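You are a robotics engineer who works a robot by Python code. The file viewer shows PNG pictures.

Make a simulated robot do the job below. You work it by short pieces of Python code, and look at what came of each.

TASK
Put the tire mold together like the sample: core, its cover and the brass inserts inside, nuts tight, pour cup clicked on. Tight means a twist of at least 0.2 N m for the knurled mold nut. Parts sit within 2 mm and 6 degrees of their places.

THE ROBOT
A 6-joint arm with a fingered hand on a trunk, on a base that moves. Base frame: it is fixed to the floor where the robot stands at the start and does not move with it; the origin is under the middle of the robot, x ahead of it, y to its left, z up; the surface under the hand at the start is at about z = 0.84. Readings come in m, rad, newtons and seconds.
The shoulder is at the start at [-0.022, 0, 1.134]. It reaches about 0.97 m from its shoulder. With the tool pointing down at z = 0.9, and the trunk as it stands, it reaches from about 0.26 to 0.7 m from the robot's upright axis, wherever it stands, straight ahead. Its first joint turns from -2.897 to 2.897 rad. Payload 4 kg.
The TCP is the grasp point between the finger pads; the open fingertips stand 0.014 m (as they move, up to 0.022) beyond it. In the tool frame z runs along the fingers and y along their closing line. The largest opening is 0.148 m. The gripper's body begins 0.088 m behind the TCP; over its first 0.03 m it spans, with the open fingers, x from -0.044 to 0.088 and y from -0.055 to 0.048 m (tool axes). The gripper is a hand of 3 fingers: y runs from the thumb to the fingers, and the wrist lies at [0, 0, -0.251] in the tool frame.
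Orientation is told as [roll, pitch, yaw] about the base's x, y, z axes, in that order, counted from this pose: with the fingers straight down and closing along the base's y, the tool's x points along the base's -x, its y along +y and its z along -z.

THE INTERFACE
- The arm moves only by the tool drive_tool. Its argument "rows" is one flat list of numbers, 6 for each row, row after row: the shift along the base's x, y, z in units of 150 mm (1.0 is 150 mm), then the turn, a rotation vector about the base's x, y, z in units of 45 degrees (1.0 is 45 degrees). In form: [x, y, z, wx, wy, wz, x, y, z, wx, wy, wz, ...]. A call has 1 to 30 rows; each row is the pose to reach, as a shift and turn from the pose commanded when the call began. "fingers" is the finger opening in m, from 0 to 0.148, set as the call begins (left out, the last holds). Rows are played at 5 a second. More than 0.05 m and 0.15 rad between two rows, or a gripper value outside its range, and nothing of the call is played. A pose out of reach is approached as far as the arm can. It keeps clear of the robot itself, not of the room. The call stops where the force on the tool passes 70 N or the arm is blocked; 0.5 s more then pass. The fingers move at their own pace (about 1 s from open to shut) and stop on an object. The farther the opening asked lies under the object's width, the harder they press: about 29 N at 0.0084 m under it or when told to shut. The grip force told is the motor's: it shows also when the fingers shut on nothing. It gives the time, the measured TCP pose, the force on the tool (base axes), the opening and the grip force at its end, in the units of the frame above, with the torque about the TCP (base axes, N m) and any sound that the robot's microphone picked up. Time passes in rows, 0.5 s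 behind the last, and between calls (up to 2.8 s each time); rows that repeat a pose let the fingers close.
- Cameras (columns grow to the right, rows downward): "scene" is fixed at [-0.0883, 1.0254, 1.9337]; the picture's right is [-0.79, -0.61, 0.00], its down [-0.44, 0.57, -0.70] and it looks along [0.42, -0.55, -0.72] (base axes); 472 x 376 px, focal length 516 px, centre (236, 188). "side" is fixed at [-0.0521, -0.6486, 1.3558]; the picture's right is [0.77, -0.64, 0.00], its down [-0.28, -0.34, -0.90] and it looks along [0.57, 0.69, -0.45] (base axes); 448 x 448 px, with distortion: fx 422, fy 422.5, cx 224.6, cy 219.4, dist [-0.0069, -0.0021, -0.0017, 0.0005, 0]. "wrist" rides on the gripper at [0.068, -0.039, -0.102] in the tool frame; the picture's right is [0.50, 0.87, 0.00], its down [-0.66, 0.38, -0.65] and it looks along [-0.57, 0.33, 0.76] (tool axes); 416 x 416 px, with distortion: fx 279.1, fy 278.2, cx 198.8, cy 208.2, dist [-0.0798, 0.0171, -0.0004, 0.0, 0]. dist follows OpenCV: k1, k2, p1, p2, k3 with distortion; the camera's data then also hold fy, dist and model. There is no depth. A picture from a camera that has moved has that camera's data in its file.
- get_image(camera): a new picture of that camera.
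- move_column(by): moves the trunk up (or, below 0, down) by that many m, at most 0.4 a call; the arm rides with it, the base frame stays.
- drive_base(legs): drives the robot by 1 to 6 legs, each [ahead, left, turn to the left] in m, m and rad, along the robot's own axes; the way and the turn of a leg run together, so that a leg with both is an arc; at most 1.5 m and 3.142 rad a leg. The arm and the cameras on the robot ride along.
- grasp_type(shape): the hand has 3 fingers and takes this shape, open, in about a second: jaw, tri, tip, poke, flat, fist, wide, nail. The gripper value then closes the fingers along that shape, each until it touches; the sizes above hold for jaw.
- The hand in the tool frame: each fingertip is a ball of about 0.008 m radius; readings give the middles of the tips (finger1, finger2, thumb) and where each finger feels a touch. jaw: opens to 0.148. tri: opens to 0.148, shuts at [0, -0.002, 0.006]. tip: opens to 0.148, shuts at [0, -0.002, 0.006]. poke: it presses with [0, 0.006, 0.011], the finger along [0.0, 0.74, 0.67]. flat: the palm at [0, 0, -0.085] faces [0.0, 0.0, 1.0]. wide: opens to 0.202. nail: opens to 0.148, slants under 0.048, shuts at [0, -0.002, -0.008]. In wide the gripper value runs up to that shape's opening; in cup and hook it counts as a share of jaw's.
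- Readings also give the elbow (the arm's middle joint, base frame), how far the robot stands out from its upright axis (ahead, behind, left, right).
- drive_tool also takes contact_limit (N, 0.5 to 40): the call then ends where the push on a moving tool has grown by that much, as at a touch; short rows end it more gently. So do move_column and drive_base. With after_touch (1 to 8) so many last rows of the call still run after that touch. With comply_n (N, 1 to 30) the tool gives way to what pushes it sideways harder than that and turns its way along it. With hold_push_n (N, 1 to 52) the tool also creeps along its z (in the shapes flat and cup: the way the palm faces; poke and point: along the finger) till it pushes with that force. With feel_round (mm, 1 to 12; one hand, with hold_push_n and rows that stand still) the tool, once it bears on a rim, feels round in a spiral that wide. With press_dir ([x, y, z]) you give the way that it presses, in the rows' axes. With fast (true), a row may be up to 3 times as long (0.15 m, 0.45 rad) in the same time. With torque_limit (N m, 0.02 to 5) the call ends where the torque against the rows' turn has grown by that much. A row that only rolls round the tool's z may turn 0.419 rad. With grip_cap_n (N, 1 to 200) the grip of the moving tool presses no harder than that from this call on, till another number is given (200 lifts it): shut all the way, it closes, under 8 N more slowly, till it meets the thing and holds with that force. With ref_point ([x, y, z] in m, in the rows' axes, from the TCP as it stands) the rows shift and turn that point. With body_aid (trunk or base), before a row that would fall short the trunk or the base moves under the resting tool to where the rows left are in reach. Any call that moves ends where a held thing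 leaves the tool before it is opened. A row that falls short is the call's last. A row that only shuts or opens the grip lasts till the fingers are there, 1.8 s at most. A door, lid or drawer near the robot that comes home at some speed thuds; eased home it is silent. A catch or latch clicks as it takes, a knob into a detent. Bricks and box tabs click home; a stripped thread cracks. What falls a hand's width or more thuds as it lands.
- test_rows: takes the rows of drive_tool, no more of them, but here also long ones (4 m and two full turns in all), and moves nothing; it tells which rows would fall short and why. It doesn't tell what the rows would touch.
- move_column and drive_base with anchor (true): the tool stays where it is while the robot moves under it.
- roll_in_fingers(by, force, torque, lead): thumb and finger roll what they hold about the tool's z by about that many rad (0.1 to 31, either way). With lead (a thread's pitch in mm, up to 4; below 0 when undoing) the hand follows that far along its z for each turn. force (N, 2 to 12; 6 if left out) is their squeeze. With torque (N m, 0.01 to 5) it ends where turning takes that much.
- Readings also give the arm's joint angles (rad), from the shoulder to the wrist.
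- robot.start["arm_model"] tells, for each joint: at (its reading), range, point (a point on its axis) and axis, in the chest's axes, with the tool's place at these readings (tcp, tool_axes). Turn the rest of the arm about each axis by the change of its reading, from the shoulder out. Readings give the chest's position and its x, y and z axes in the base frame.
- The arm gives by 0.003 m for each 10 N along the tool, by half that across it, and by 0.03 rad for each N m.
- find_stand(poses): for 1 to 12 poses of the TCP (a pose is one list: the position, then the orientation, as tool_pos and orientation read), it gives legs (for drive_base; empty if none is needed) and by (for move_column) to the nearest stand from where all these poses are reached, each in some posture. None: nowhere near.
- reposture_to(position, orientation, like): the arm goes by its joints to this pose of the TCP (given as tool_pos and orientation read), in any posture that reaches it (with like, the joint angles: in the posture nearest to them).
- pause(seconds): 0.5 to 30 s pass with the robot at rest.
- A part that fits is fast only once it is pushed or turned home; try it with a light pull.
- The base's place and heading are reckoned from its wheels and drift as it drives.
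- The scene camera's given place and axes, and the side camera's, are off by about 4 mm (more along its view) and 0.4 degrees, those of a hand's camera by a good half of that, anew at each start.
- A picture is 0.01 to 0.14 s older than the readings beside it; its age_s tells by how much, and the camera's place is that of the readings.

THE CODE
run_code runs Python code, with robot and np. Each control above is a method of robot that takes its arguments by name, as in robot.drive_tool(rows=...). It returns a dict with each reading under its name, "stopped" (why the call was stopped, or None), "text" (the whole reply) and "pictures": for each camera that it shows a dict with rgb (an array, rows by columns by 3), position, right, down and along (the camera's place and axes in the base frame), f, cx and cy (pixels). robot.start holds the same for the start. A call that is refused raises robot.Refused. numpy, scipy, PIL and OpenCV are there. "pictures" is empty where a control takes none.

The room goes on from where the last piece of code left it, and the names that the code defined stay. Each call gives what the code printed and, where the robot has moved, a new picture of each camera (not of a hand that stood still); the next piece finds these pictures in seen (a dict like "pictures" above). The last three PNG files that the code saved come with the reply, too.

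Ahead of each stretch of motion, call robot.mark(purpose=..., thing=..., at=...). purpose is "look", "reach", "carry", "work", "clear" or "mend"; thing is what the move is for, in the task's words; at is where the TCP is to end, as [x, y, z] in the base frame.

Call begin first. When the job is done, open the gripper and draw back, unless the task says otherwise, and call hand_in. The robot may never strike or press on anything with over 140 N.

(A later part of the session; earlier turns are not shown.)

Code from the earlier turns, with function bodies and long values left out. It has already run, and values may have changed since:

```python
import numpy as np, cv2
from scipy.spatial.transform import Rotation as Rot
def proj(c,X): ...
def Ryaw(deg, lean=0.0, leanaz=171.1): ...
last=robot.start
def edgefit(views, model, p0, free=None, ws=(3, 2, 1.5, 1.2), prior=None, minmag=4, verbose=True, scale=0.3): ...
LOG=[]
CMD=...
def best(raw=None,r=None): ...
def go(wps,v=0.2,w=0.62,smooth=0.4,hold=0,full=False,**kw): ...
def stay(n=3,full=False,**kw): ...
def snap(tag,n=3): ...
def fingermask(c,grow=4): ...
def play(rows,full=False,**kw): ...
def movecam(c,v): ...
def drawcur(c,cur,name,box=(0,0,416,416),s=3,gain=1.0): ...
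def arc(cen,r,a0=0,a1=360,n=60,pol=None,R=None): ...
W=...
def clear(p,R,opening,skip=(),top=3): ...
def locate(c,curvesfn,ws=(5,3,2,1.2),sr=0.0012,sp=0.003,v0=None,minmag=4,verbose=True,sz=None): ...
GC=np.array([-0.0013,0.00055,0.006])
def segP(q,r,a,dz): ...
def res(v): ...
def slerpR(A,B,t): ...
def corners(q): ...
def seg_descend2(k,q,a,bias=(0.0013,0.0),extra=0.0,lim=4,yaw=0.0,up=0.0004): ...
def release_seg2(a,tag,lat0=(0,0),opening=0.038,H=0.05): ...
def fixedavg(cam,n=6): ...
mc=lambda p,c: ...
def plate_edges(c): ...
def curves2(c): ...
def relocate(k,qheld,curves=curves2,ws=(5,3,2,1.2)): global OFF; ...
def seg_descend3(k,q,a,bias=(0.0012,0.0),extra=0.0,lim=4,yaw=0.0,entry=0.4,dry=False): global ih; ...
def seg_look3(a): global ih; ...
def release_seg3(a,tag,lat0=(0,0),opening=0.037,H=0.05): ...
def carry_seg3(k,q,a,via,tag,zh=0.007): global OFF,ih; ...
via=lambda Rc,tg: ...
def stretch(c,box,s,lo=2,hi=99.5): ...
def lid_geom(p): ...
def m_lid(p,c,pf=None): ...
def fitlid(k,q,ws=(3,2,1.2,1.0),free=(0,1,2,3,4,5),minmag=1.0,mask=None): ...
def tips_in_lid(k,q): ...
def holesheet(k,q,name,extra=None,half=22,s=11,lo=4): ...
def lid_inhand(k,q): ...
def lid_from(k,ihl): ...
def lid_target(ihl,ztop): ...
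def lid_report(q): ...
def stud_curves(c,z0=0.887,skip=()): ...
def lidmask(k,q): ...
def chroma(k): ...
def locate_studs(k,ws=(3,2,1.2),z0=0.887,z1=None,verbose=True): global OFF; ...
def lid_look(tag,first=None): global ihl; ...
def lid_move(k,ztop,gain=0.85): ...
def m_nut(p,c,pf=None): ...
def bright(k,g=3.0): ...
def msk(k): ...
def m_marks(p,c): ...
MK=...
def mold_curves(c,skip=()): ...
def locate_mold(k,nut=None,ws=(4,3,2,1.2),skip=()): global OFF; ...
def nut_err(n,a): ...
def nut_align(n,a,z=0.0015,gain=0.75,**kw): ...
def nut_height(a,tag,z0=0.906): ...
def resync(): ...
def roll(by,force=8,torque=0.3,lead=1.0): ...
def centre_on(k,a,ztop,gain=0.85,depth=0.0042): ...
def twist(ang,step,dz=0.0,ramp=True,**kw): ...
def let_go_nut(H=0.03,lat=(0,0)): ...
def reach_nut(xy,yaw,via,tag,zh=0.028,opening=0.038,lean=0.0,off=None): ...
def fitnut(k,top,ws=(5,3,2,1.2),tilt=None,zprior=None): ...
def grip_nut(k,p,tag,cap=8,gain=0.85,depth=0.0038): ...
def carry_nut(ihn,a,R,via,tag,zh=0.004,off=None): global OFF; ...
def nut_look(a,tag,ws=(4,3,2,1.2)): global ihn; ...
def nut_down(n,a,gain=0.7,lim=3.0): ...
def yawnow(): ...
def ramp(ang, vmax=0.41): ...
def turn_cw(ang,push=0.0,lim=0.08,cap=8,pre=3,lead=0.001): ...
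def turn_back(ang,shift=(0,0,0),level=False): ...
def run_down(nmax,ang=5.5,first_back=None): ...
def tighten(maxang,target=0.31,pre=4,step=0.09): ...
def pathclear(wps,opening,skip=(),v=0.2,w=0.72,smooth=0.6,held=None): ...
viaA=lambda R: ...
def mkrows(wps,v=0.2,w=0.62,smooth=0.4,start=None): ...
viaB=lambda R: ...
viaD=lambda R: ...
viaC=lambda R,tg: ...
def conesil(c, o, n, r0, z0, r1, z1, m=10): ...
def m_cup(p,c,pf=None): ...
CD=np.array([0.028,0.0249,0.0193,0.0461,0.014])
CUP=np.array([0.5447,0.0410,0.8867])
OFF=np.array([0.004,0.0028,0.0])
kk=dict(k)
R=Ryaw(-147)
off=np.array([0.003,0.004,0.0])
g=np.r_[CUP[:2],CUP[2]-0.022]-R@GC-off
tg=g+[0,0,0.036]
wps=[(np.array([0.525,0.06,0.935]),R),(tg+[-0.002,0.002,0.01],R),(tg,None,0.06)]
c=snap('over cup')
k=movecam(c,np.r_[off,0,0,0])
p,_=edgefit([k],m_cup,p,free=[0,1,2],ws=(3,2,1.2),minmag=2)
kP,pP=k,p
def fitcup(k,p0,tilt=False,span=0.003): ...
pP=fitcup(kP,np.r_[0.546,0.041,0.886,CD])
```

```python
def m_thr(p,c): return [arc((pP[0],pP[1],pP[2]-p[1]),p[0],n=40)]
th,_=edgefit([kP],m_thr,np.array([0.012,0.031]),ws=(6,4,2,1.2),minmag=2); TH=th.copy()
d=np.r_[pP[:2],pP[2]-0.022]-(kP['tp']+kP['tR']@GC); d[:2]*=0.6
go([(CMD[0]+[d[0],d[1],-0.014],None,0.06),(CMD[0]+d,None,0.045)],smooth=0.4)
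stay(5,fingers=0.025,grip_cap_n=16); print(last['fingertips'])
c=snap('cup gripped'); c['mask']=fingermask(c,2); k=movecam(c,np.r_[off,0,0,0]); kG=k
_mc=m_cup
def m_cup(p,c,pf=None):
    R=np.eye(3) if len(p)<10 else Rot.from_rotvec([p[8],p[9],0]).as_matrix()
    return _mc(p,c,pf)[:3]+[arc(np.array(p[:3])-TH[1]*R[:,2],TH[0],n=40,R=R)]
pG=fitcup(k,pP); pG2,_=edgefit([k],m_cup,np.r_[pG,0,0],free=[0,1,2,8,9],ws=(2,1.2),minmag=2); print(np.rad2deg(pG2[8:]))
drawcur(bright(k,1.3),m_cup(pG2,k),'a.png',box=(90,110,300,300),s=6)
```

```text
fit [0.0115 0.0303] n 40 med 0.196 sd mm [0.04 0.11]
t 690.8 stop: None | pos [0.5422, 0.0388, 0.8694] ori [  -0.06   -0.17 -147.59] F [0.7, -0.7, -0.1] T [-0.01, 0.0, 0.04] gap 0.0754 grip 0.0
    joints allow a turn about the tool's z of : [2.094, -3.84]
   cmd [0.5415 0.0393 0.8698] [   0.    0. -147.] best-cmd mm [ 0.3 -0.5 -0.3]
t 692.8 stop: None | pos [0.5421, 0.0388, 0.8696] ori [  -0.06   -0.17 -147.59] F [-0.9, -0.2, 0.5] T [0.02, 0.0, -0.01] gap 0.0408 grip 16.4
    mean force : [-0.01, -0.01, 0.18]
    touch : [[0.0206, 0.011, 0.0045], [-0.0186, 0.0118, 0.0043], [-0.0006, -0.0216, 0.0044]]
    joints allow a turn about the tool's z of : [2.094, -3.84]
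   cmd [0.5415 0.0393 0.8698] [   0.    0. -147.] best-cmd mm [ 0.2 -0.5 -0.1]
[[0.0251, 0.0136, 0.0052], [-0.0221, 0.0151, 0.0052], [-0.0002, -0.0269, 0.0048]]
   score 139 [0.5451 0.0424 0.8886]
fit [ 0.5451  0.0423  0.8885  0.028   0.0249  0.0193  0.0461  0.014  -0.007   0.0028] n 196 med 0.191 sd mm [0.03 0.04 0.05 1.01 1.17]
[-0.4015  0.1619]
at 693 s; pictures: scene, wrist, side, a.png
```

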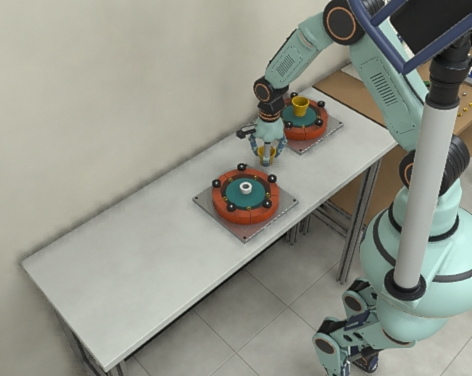

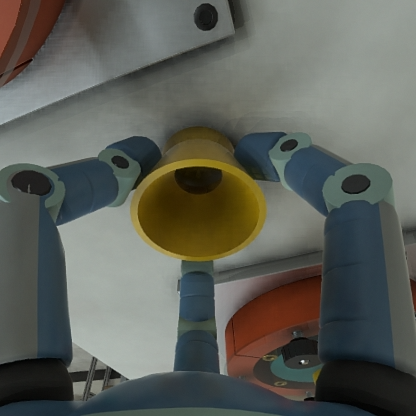

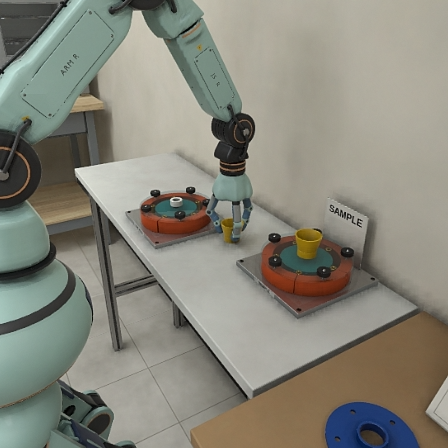

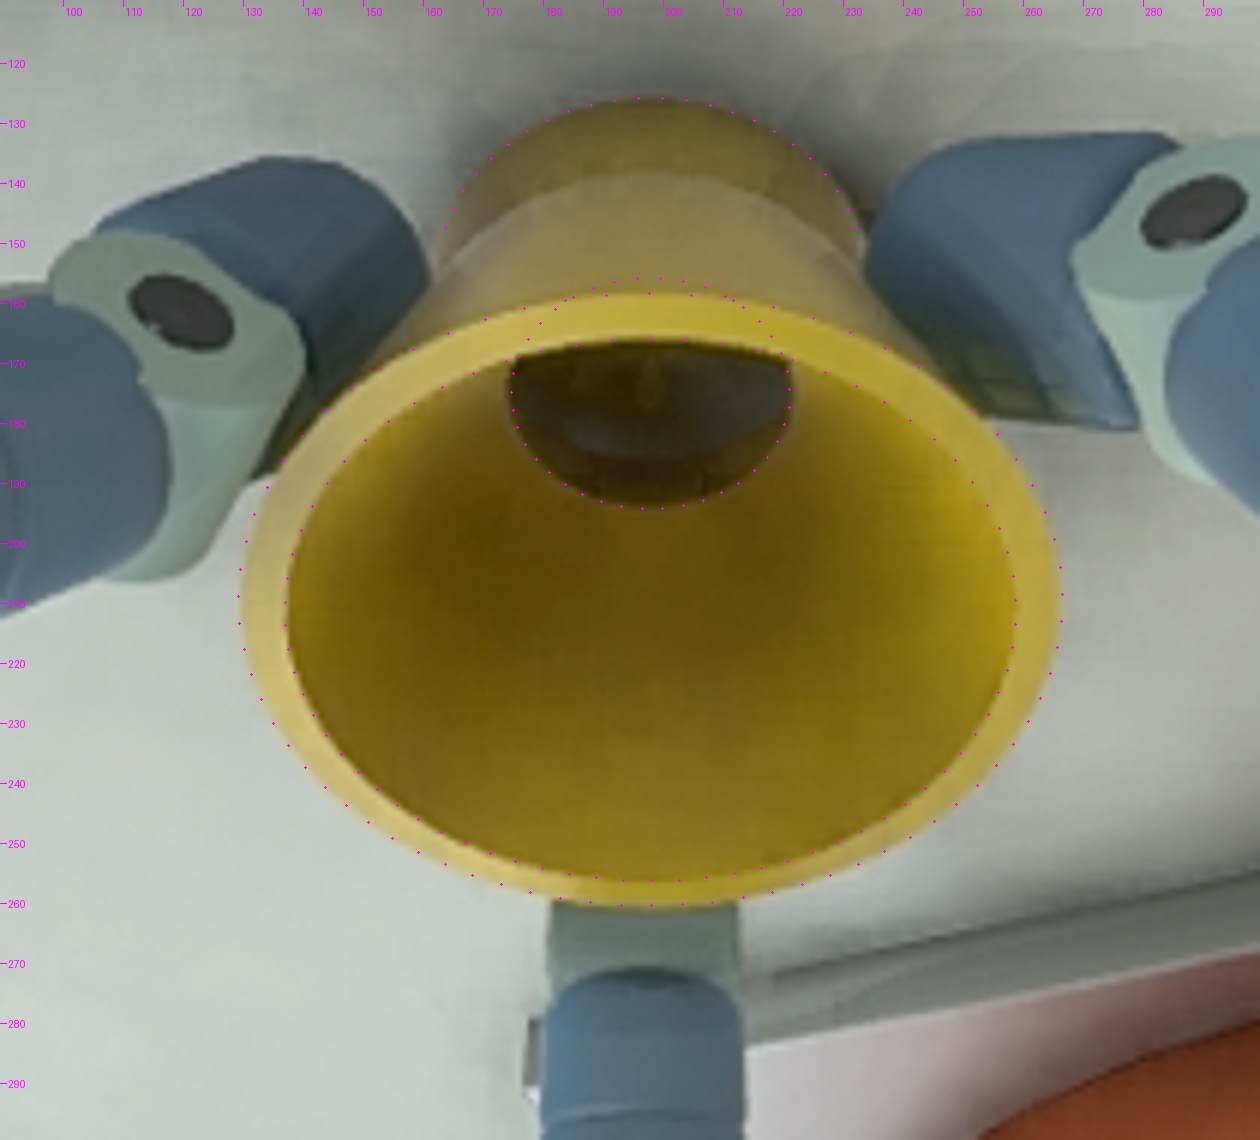

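```python
def cupaxis(p): return np.array([0,0,1.]) if len(p)<10 else Rot.from_rotvec([p[8],p[9],0]).as_matrix()[:,2]
bot=pG2[:3]-pG2[6]*cupaxis(pG2); ihc=kG['tR'].T@(bot-kG['tp']); iht=kG['tR'].T@(pG2[:3]-kG['tp']); print(np.round(ihc*1000,1))
COL=np.r_[MK[4:6],0.9048]; R=CMD[1].copy(); off=np.array([0.0036,0.0036,-0.0002]); tg=COL+[0,0,0.004]-kG['tR']@ihc-off
W.pop('cup',None)
wps=[(CMD[0]+[0,0,0.014],None,0.06),(np.array([0.534,0.062,0.945]),None),(np.r_[tg[:2]+[0.008,-0.03],0.957],None),(tg+[0,0,0.012],None),(tg,None,0.03)]
pathclear(wps,0.041,held=ihc)
robot.mark(purpose='carry',thing='pour cup',at=list(tg-[0,0,0.018]))
go(wps,smooth=0.6); print(last['fingertips']); OFF=off+(best()[0]-CMD[0])*0.7
def cup_look(tag,ws=(5,4,3,2,1.2)):
    global ihc,iht
    c=snap(tag,4); k=movecam(c,np.r_[OFF,0,0,-0.002]); top=k['tp']+k['tR']@iht; b=k['tp']+k['tR']@ihc
    m=fingermask(k,3).astype(np.uint8); P=np.vstack([arc(top,0.0285,n=36)[0],arc(b,0.0198,n=36)[0]]); hull=cv2.convexHull(proj(k,P).round().astype(np.int32)); cv2.fillConvexPoly(m,hull,0); cv2.polylines(m,[hull],True,0,5)
    k=locate(dict(k,mask=m.astype(bool)),lambda c:mold_curves(c),ws=ws); globals()['OFF']=k['tp']-CMD[0]; km=k['mask']
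    kk=dict(k,mask=fingermask(k,2)); p=fitcup(kk,np.r_[k['tp']+k['tR']@iht,CD],span=0.0015); p,_=edgefit([kk],m_cup,np.r_[p,0,0],free=[0,1,2,8,9],ws=(2,1.2),minmag=2,verbose=False)
    b=p[:3]-p[6]*cupaxis(p); ihc=k['tR'].T@(b-k['tp']); iht=k['tR'].T@(p[:3]-k['tp'])
    print('   tool',k['tp'],'OFF',np.round(OFF*1000,1),'\n   cup top',np.round(p[:3],4),'tilt',np.round(np.rad2deg(p[8:]),2),'bottom-collar',np.round((b-COL)*1000,2),'in tool',np.round(ihc*1000,1))
    drawcur(bright(k,1.3),m_cup(p,k)+mold_curves(k),'a.png'); drawcur(bright(k,1.3),m_cup(p,k)[2:3]+[arc(COL,0.016,n=48),arc(COL-[0,0,0.014],0.016,n=48)],'b.png',box=(145,95,250,175),s=10)
    return k,p,b-COL
k,p,e=cup_look('cup over collar')
```

```text
[-0.3  1.4 27.4]
[0.543 0.044 0.872] -147 [(17.3, 'table', 'f1'), (24.5, 'lid', 'th')] (83.6, 'sg315')
[0.543 0.045 0.881] -147 [(25.6, 'lid', 'th'), (26.0, 'table', 'f1')] (81.5, 'sg315')
[0.541 0.051 0.901] -147 [(27.6, 'lid', 'th'), (33.6, 'sg315', 'th')] (73.4, 'lid')
[0.537 0.066 0.924] -147 [(30.7, 'lid', 'th'), (37.2, 'sg315', 'th')] (56.9, 'lid')
[0.529 0.092 0.942] -147 [(37.3, 'lid', 'th'), (43.6, 'sg243', 'th')] (38.2, 'lid')
[0.52  0.125 0.951] -147 [(33.9, 'nut315', 'f1'), (38.2, 'st315', 'f1')] (32.6, 'lid')
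[0.51  0.162 0.953] -147 [(33.1, 'nut315', 'f1'), (35.4, 'st315', 'f1')] (34.2, 'lid')
[0.502 0.191 0.951] -147 [(32.7, 'collar', 'th'), (39.0, 'nut243', 'f2')] (20.8, 'collar')
[0.497 0.209 0.946] -147 [(28.9, 'collar', 'th'), (38.6, 'knob', 'th')] (14.3, 'collar')
[0.496 0.215 0.94 ] -147 [(24.4, 'collar', 'f1'), (34.4, 'knob', 'f1')] (9.0, 'collar')
[0.496 0.215 0.938] -147 [(21.7, 'collar', 'f1'), (31.8, 'knob', 'f1')] (6.1, 'collar')
[0.496 0.215 0.936] -147 [(20.8, 'collar', 'f1'), (30.9, 'knob', 'f1')] (5.0, 'collar')
12
t 695.7 stop: None | pos [0.4946, 0.2113, 0.9375] ori [  -0.06   -0.17 -147.59] F [-0.1, 0.1, -1.2] T [0.04, 0.0, 0.0] gap 0.0404 grip 16.2
    touch : [[0.0201, 0.0112, 0.0043], [-0.0194, 0.0108, 0.0043], [-0.0003, -0.0226, 0.0035]]
    joints allow a turn about the tool's z of : [1.571, -4.363]
   cmd [0.4937 0.2103 0.9364] [   0.    0. -147.] best-cmd mm [0.9 0.7 1.2]
[[0.0243, 0.0143, 0.0052], [-0.0236, 0.0129, 0.0057], [-0.0002, -0.0269, 0.0048]]
locate [-0.35  1.68  0.09 -0.01 -1.15  3.55] n 315
   score 157 [0.498  0.2151 0.956 ]
   tool [0.4976 0.2161 0.9372] OFF [3.9 5.8 0.7] 
   cup top [0.4979 0.215  0.9559] tilt [-0.18  0.01] bottom-collar [0.14 2.26 5.02] in tool [-0.4  1.3 27.4]
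at 696 s; pictures: scene, wrist, side, a.png, b.png
```

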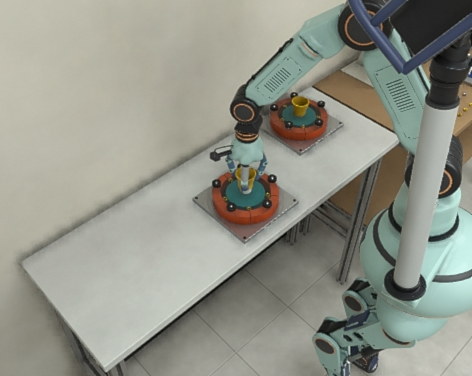

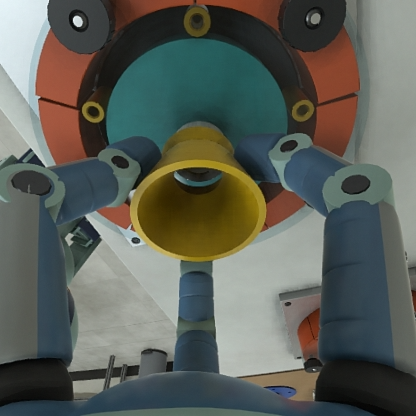

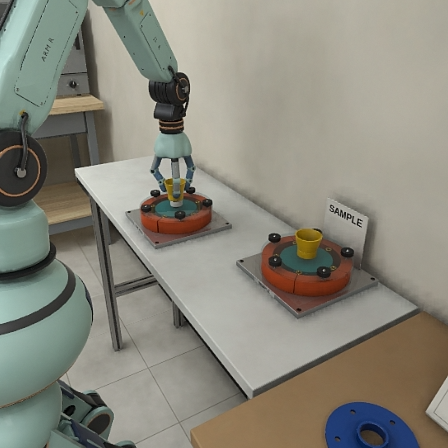

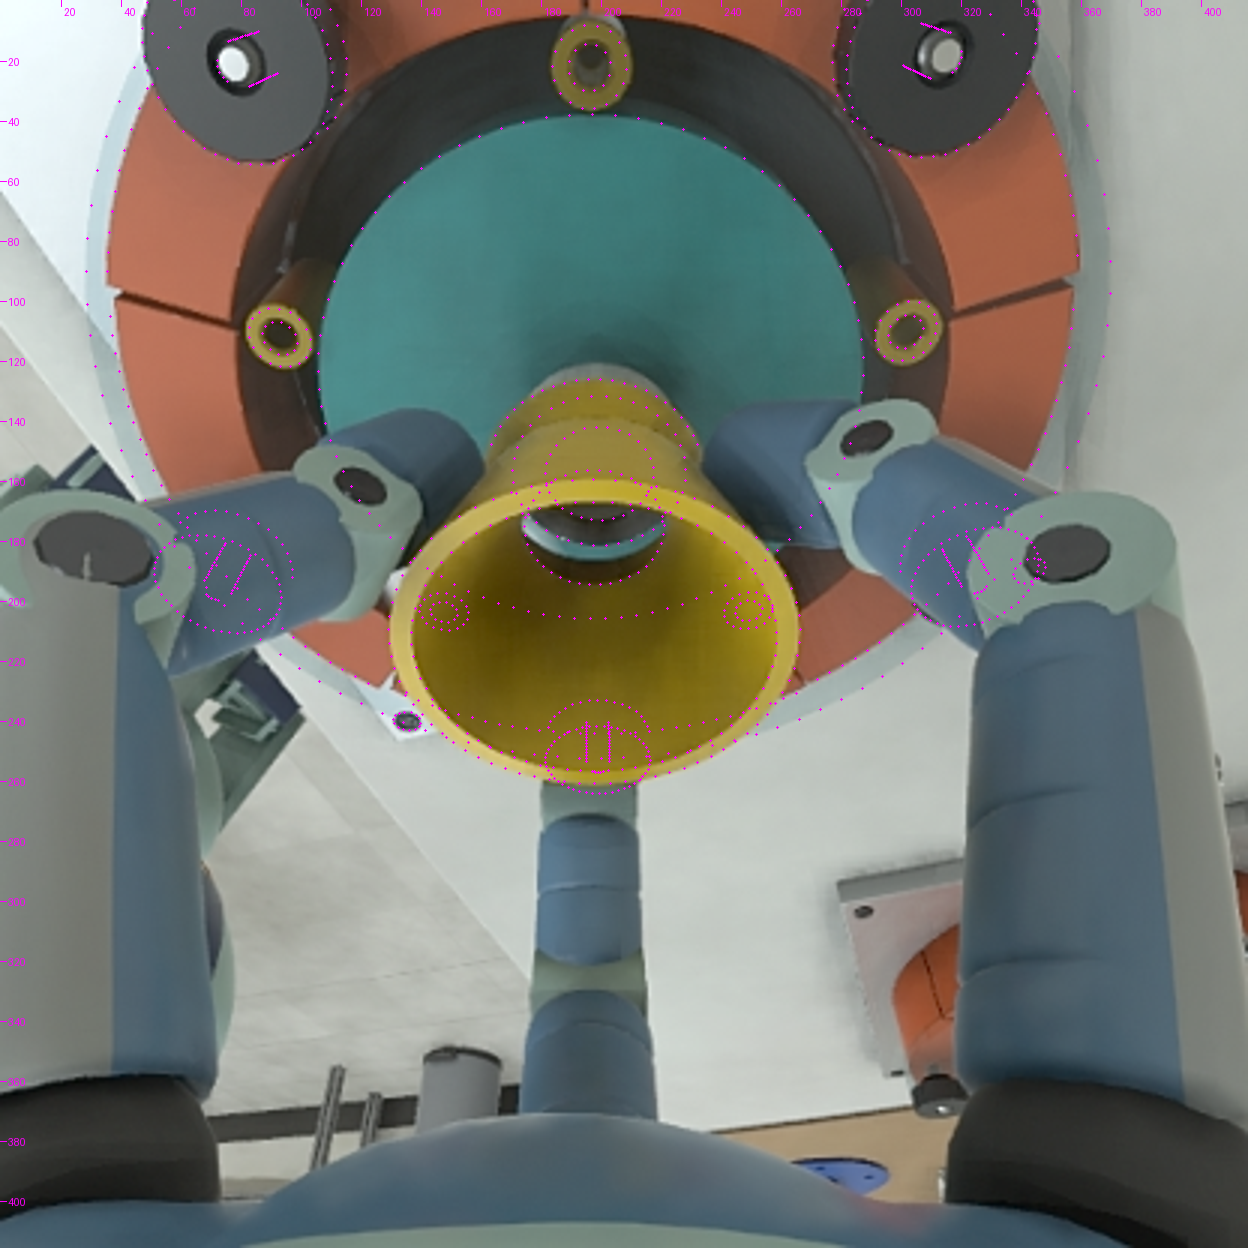

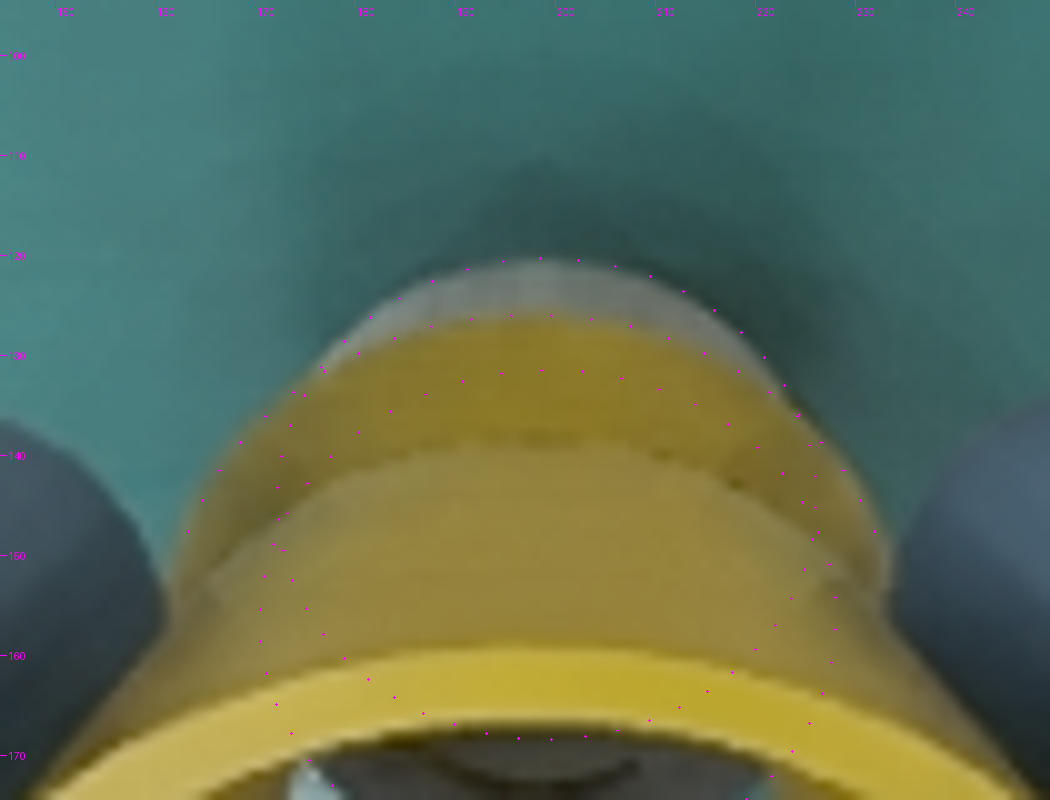

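```python
d=np.r_[-0.75*e[:2],0.0015-e[2]]; go([(CMD[0]+d,None,0.015)],smooth=0.4)
k,p,e=cup_look('cup low',ws=(3,2,1.2))
```

```text
t 696.6 stop: None | pos [0.4926, 0.2088, 0.9342] ori [  -0.06   -0.17 -147.59] F [0.1, 0.5, -0.5] T [-0.02, -0.01, -0.04] gap 0.0404 grip 15.8
    touch : [[0.02, 0.0106, 0.0032], [-0.0188, 0.0106, 0.0047], [0.0003, -0.022, 0.004]]
    joints allow a turn about the tool's z of : [1.571, -4.363]
   cmd [0.4936 0.2086 0.9329] [   0.    0. -147.] best-cmd mm [-0.7  0.1  1.3]
locate [-0.84 -0.45  0.9   0.12 -1.13  3.15] n 293
   score 164 [0.497  0.2129 0.9534]
   tool [0.4966 0.214  0.9346] OFF [3.  5.3 1.6] 
   cup top [0.497  0.2128 0.9533] tilt [-0.14  0.04] bottom-collar [-0.82  0.13  2.4 ] in tool [-0.4  1.3 27.4]
at 697 s; pictures: scene, wrist, side, a.png, b.png
```

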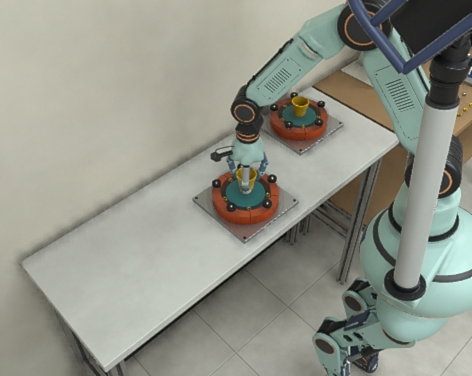

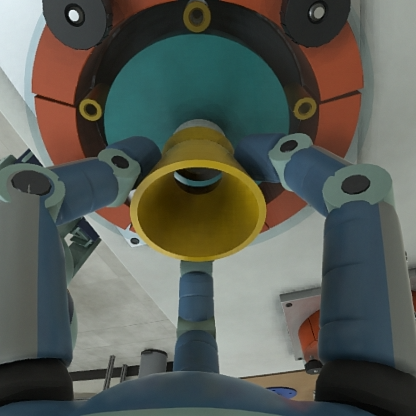

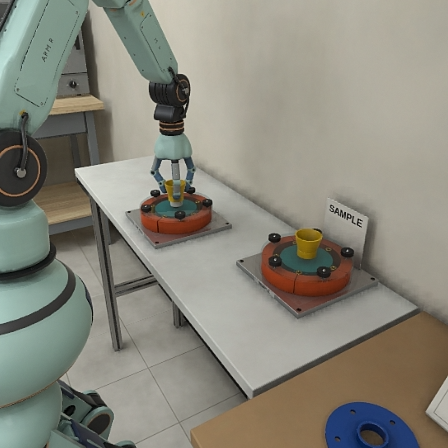

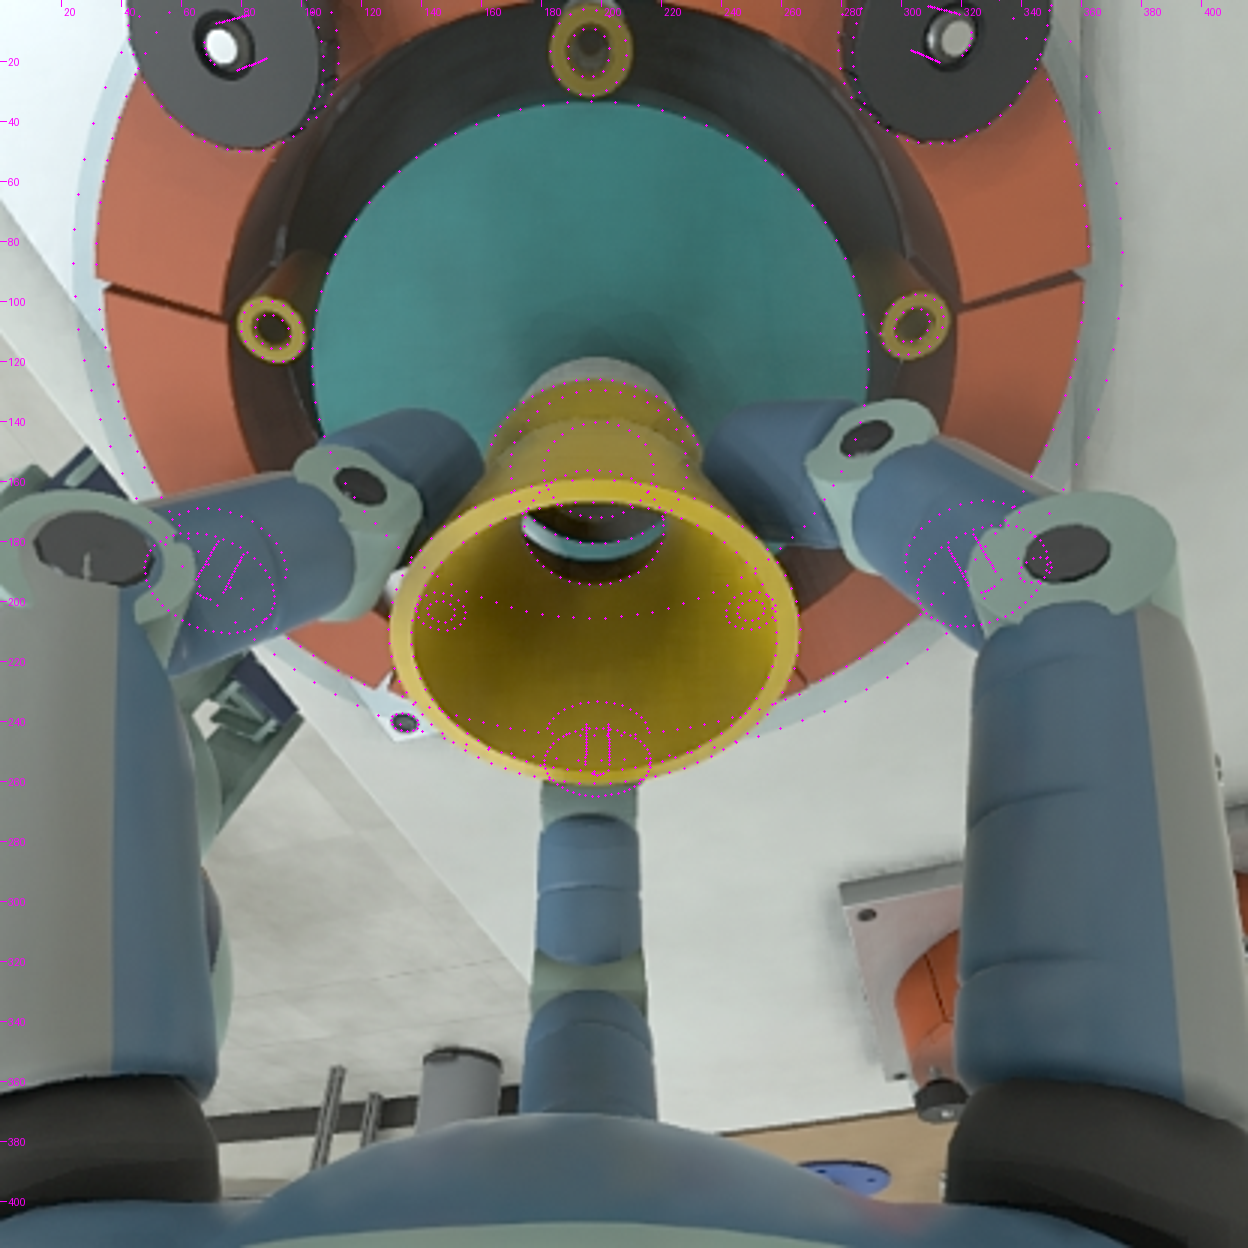

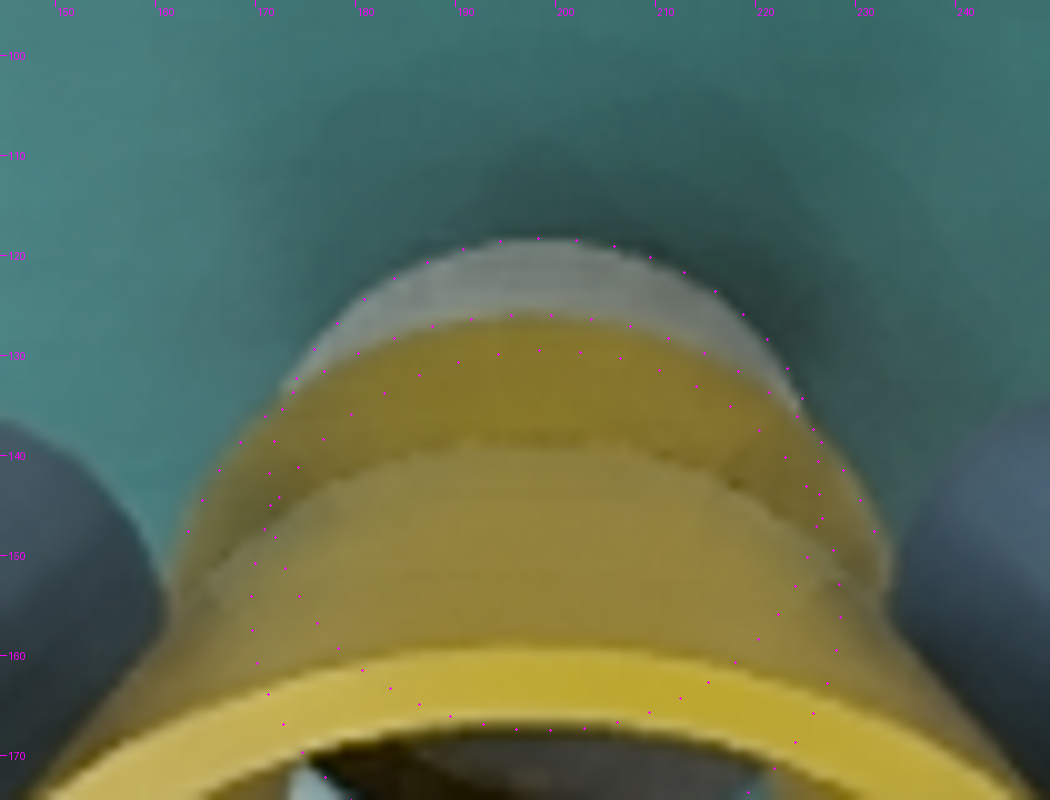

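```python
zs=np.array([0.0012,0.003,0.005,0.0075,0.010,0.0125,0.015,0.017,0.019])
rows=np.array([np.r_[-0.6*e[:2],-z,0,0,0]/0.15 for z in zs]); r=play(rows,contact_limit=5); print(last['fingertips'])
k,p,e=cup_look('cup down',ws=(3,2,1.2))
```

```text
t 698.7 stop: None | pos [0.4938, 0.2088, 0.9158] ori [  -0.06   -0.17 -147.59] F [0.2, -0.5, 2.1] T [0.01, 0.02, -0.02] gap 0.0367 grip 16.0
    touch : [[0.0189, 0.0102, 0.0022], [-0.0186, 0.0106, 0.0043], [0.0005, -0.0212, 0.0035]]
    joints allow a turn about the tool's z of : [1.571, -4.363]
   cmd [0.4941 0.2085 0.9139] [   0.    0. -147.] best-cmd mm [-0.2  0.1  1.4]
[[0.0213, 0.0124, 0.0039], [-0.02, 0.0112, 0.0042], [-0.0003, -0.0223, 0.0034]]
locate [ 0.4  -0.19 -0.37 -0.07 -1.34  3.48] n 330
   score 52 [0.4979 0.2113 0.9355]
   tool [0.4975 0.2137 0.9152] OFF [3.4 5.2 1.3] 
   cup top [0.4978 0.2112 0.9356] tilt [ 0.08 -0.31] bottom-collar [  0.28  -1.3  -15.26] in tool [-0.8  2.3 25.6]
at 699 s; pictures: scene, wrist, side, a.png, b.png
```

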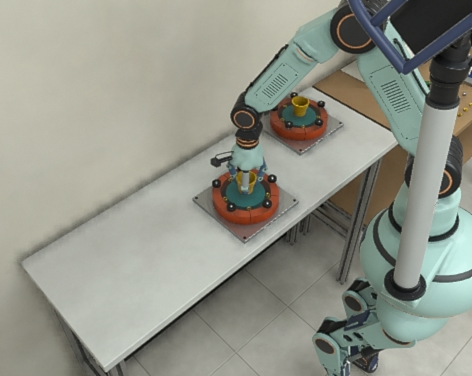

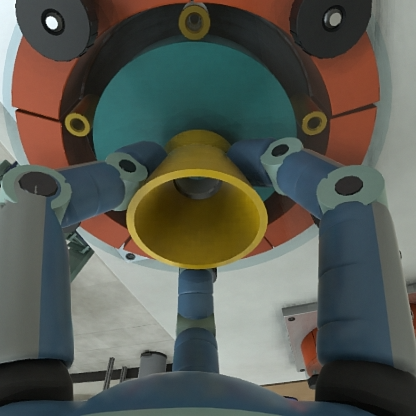

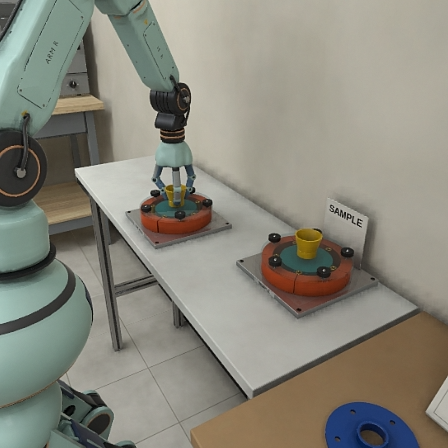

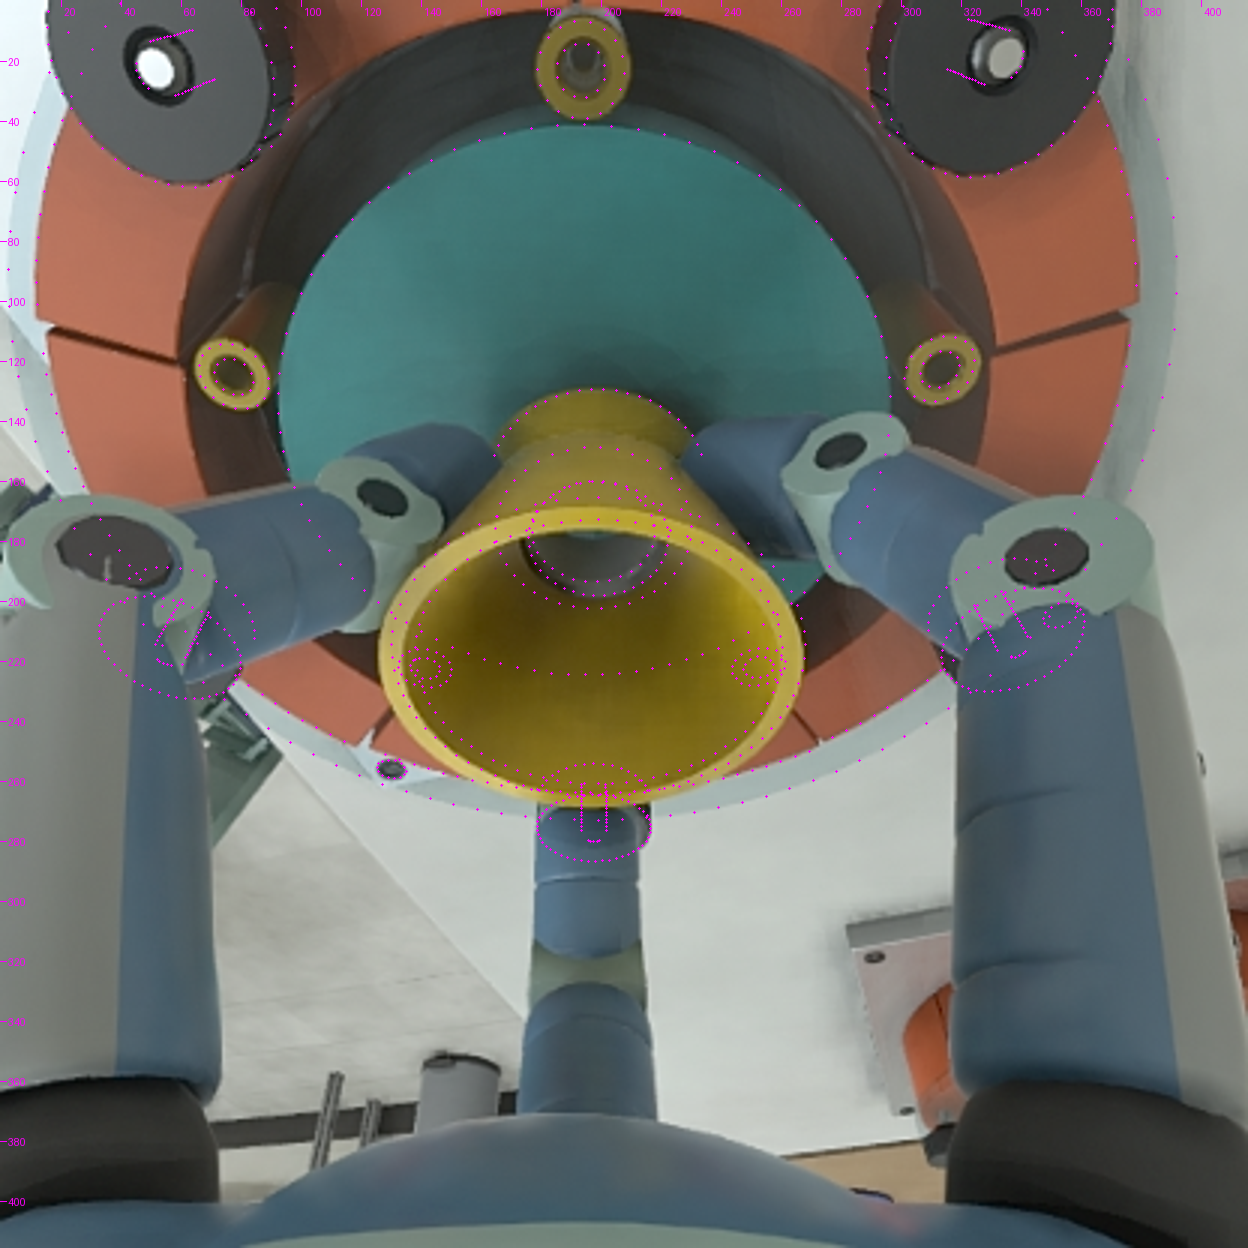

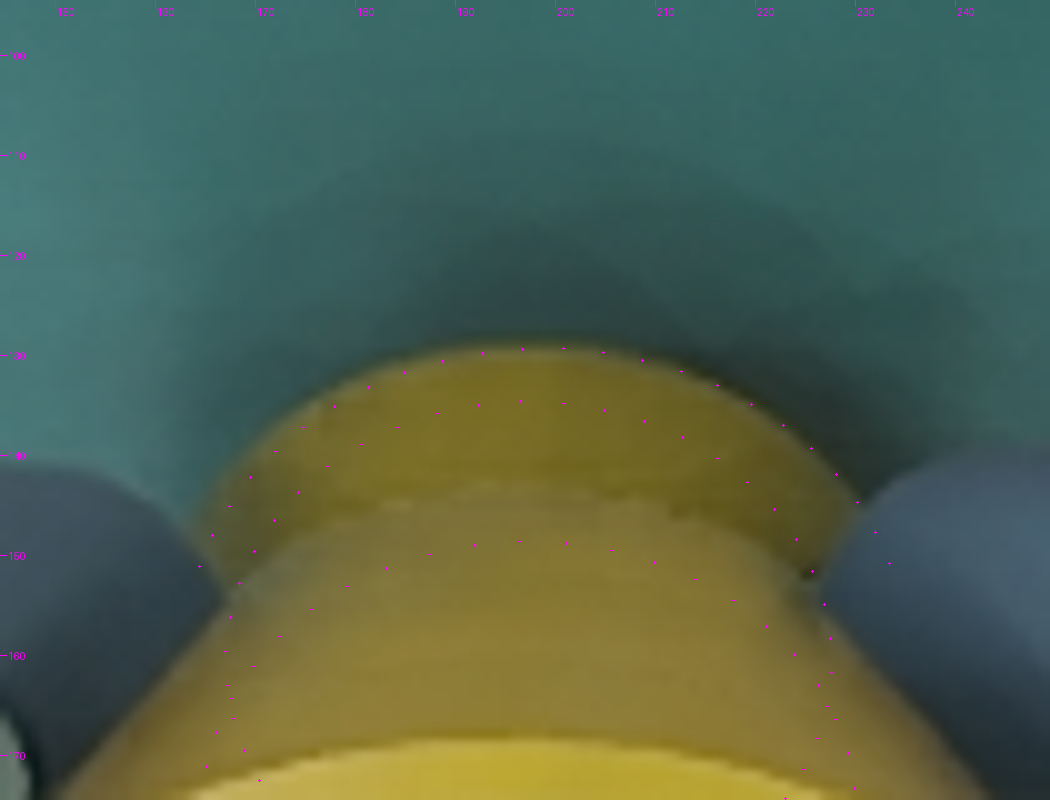

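```python
print(r['text'])
kk=dict(k,mask=fingermask(k,2)); kD=kk
for z in (0.937,0.939,0.941):
    p=fitcup(kk,np.r_[COL[:2],z,CD],span=0.0015)
p,_=edgefit([kk],m_cup,np.r_[p,0,0],free=[0,1,2,8,9],ws=(2,1.2),minmag=2); print(np.rad2deg(p[8:]), (p[:3]-p[6]*cupaxis(p)-COL)*1000)
drawcur(bright(kk,1.3),m_cup(p,kk),'a.png',box=(90,110,300,300),s=6)
print(set(kx for r_ in LOG for kx in r_.keys()))
```

```text
time: 698.7
tool_pos: [0.4938, 0.2088, 0.9158]
orientation: [-0.001, -0.003, -2.576]
ft_force: [0.2, -0.5, 2.1]
wrist_torque: [0.01, 0.02, -0.02]
finger_gap: 0.0367
grip_force: 16.0
shape: tip
fingertips: [[0.0213, 0.0124, 0.0039], [-0.02, 0.0112, 0.0042], [-0.0003, -0.0223, 0.0034]]
touch: [[0.0189, 0.0102, 0.0022], [-0.0186, 0.0106, 0.0043], [0.0005, -0.0212, 0.0035]]
joint angles: [-0.318, 0.421, 0.0, 2.032, -0.068, 0.574, 1.372]
elbow: [0.29, 0.1295, 1.4372]
joints allow a turn about the tool's z of: [1.571, -4.363]
trunk travel left (down, up): [-0.283, 0.034]
robot x, y, heading: [0.0922, 0.0772, -0.003]
stands out: [0.466, 0.272, 0.342, 0.26]
chest position: [0.0419, 0.0749, 1.1375]
chest axes: [[0.9923, -0.0068, -0.1233], [0.0068, 1.0, 0.0], [0.1233, -0.0008, 0.9924]]
   score 101 [0.4971 0.2121 0.9383]
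   score 100 [0.4971 0.2121 0.9383]
   score 100 [0.4981 0.2134 0.9393]
fit [ 0.4974  0.2127  0.939   0.028   0.0249  0.0193  0.0461  0.014   0.0115 -0.0205] n 188 med 0.171 sd mm [0.02 0.04 0.05 0.98 1.13]
[ 0.6606 -1.1729] [  0.5397   0.677  -11.8834]
{'stopped in row 11', "joints allow a turn about the tool's z of", 'stopped in row 5', 'stopped in row 3', 'stopped in row 6', 'stopped in row 7', 'elbow', 'stopped in row 12', 'text', 'fingertips', 'stopped in row 9', 'stopped', 'stopped in row 4', 'pictures', 'stopped in row 21', 'grip_force', 'mean force', 'chest axes', 'wrist_torque', 'stands out', 'strokes', 'tool_pos', 'stopped in row 15', 'chest position', 'stopped in row 18', 'orientation', 'ft_force', 'fingers rolled', 'shape', 'time', 'touch', 'stopped in row 8', 'joint angles', 'stopped in row 13', 'robot x, y, heading', 'trunk travel left (down, up)', 'finger_gap'}
at 699 s; pictures: a.png
```

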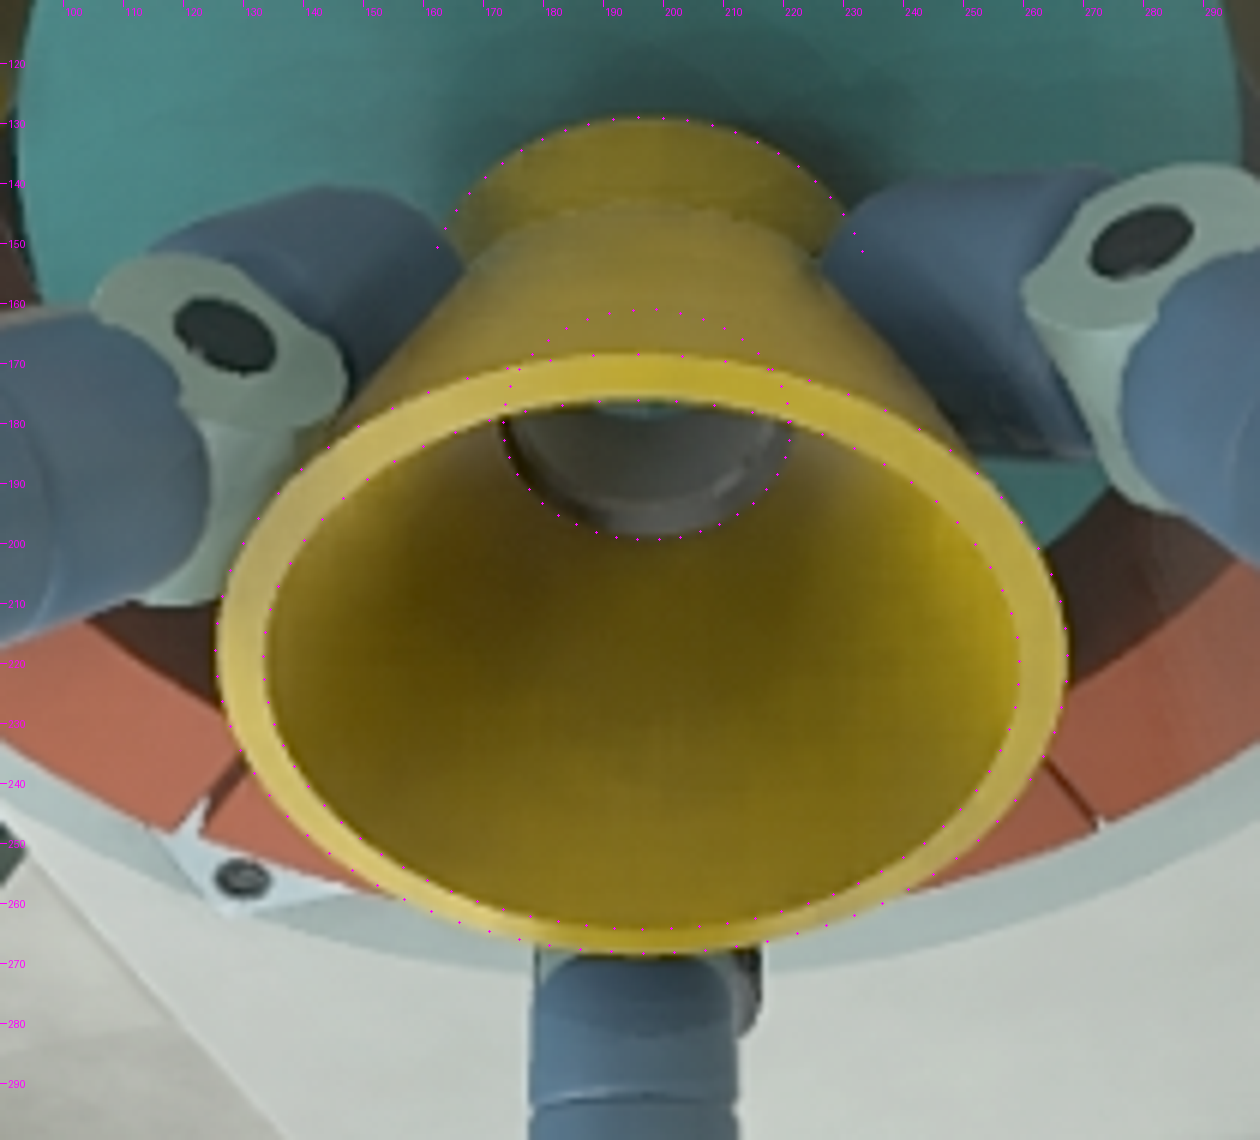

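```python
robot.mark(purpose='work',thing='pour cup',at=list(CMD[0]-[0,0,0.008]))
zs=np.array([0.0015,0.003,0.0045,0.006,0.0075,0.009,0.0105])
rows=np.array([np.r_[0,0,-z,0,0,0]/0.15 for z in zs]); r=play(rows,contact_limit=28,fingers=0.02,grip_cap_n=28); print(r['text'])
def cup_height(tag,zs=(0.9365,0.939)):
    c=snap(tag,4); k=movecam(c,np.r_[OFF[0],OFF[1],best()[0][2]-CMD[0][2],0,0,0.002]); top=np.r_[COL[:2],0.939]; b=top-[0,0,0.048]
    m=fingermask(k,3).astype(np.uint8); P=np.vstack([arc(top,0.0295,n=36)[0],arc(b,0.021,n=36)[0]]); hull=cv2.convexHull(proj(k,P).round().astype(np.int32)); cv2.fillConvexPoly(m,hull,0); cv2.polylines(m,[hull],True,0,5)
    k=locate(dict(k,mask=m.astype(bool)),lambda c:mold_curves(c),ws=(6,4,3,2,1.2)); kk=dict(k,mask=fingermask(k,2)); out=[]
    for z in zs:
        p=fitcup(kk,np.r_[COL[:2],z,CD],span=0.001); p,obs=edgefit([kk],m_cup,np.r_[p,0,0],free=[0,1,2,8,9],ws=(2,1.2),minmag=2,verbose=False)
        cur=m_cup(p,kk); sc=sum(((np.abs(((proj(kk,cur[j][0])-e)*n).sum(1))<0.4)&ok).sum() for _,j,ok,e,n in obs); out.append((sc,p))
    sc,p=max(out,key=lambda t:t[0]); print('   tool',np.round(k['tp'],4),'cup top',np.round(p[:3],4),'tilt',np.round(np.rad2deg(p[8:]),2),'score',sc)
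    drawcur(bright(k,1.3),m_cup(p,k)+mold_curves(k),'a.png'); return k,p
k,p=cup_height('cup pressed')
```

```text
t 700.6 stop: None | pos [0.4919, 0.2081, 0.9095] ori [  -0.17    0.06 -147.31] F [-5.2, 0.2, 18.2] T [0.03, -0.11, 0.24] gap 0.037 grip 28.3
    touch : [[0.0199, 0.0094, 0.0043], [-0.0154, 0.0101, 0.0041], [-0.001, -0.0192, 0.0027]]
    joints allow a turn about the tool's z of : [1.571, -4.363]
   cmd [0.4941 0.2085 0.9034] [   0.    0. -147.] best-cmd mm [-1.7 -0.1  6.9]
time: 700.6
tool_pos: [0.4919, 0.2081, 0.9095]
orientation: [-0.003, 0.001, -2.571]
ft_force: [-5.2, 0.2, 18.2]
wrist_torque: [0.03, -0.11, 0.24]
finger_gap: 0.037
grip_force: 28.3
shape: tip
fingertips: [[0.021, 0.011, 0.003], [-0.0158, 0.0113, 0.0026], [-0.0002, -0.0206, 0.0038]]
touch: [[0.0199, 0.0094, 0.0043], [-0.0154, 0.0101, 0.0041], [-0.001, -0.0192, 0.0027]]
joint angles: [-0.316, 0.431, 0.0, 2.035, -0.066, 0.559, 1.365]
elbow: [0.2942, 0.135, 1.4328]
joints allow a turn about the tool's z of: [1.571, -4.363]
trunk travel left (down, up): [-0.283, 0.034]
robot x, y, heading: [0.0922, 0.0771, -0.003]
stands out: [0.464, 0.273, 0.341, 0.26]
chest position: [0.0406, 0.0754, 1.1383]
chest axes: [[0.9925, -0.0067, -0.1219], [0.0068, 1.0, 0.0003], [0.1219, -0.0012, 0.9925]]
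locate [-1.47 -0.8  -1.54 -0.43 -0.63 -0.27] n 291
   score 38 [0.4959 0.2137 0.9362]
   score 48 [0.4961 0.212  0.9397]
   tool [0.496  0.2129 0.9088] cup top [0.496  0.2122 0.9397] tilt [-0.5  -0.23] score 54
at 701 s; pictures: scene, wrist, side, a.png
```

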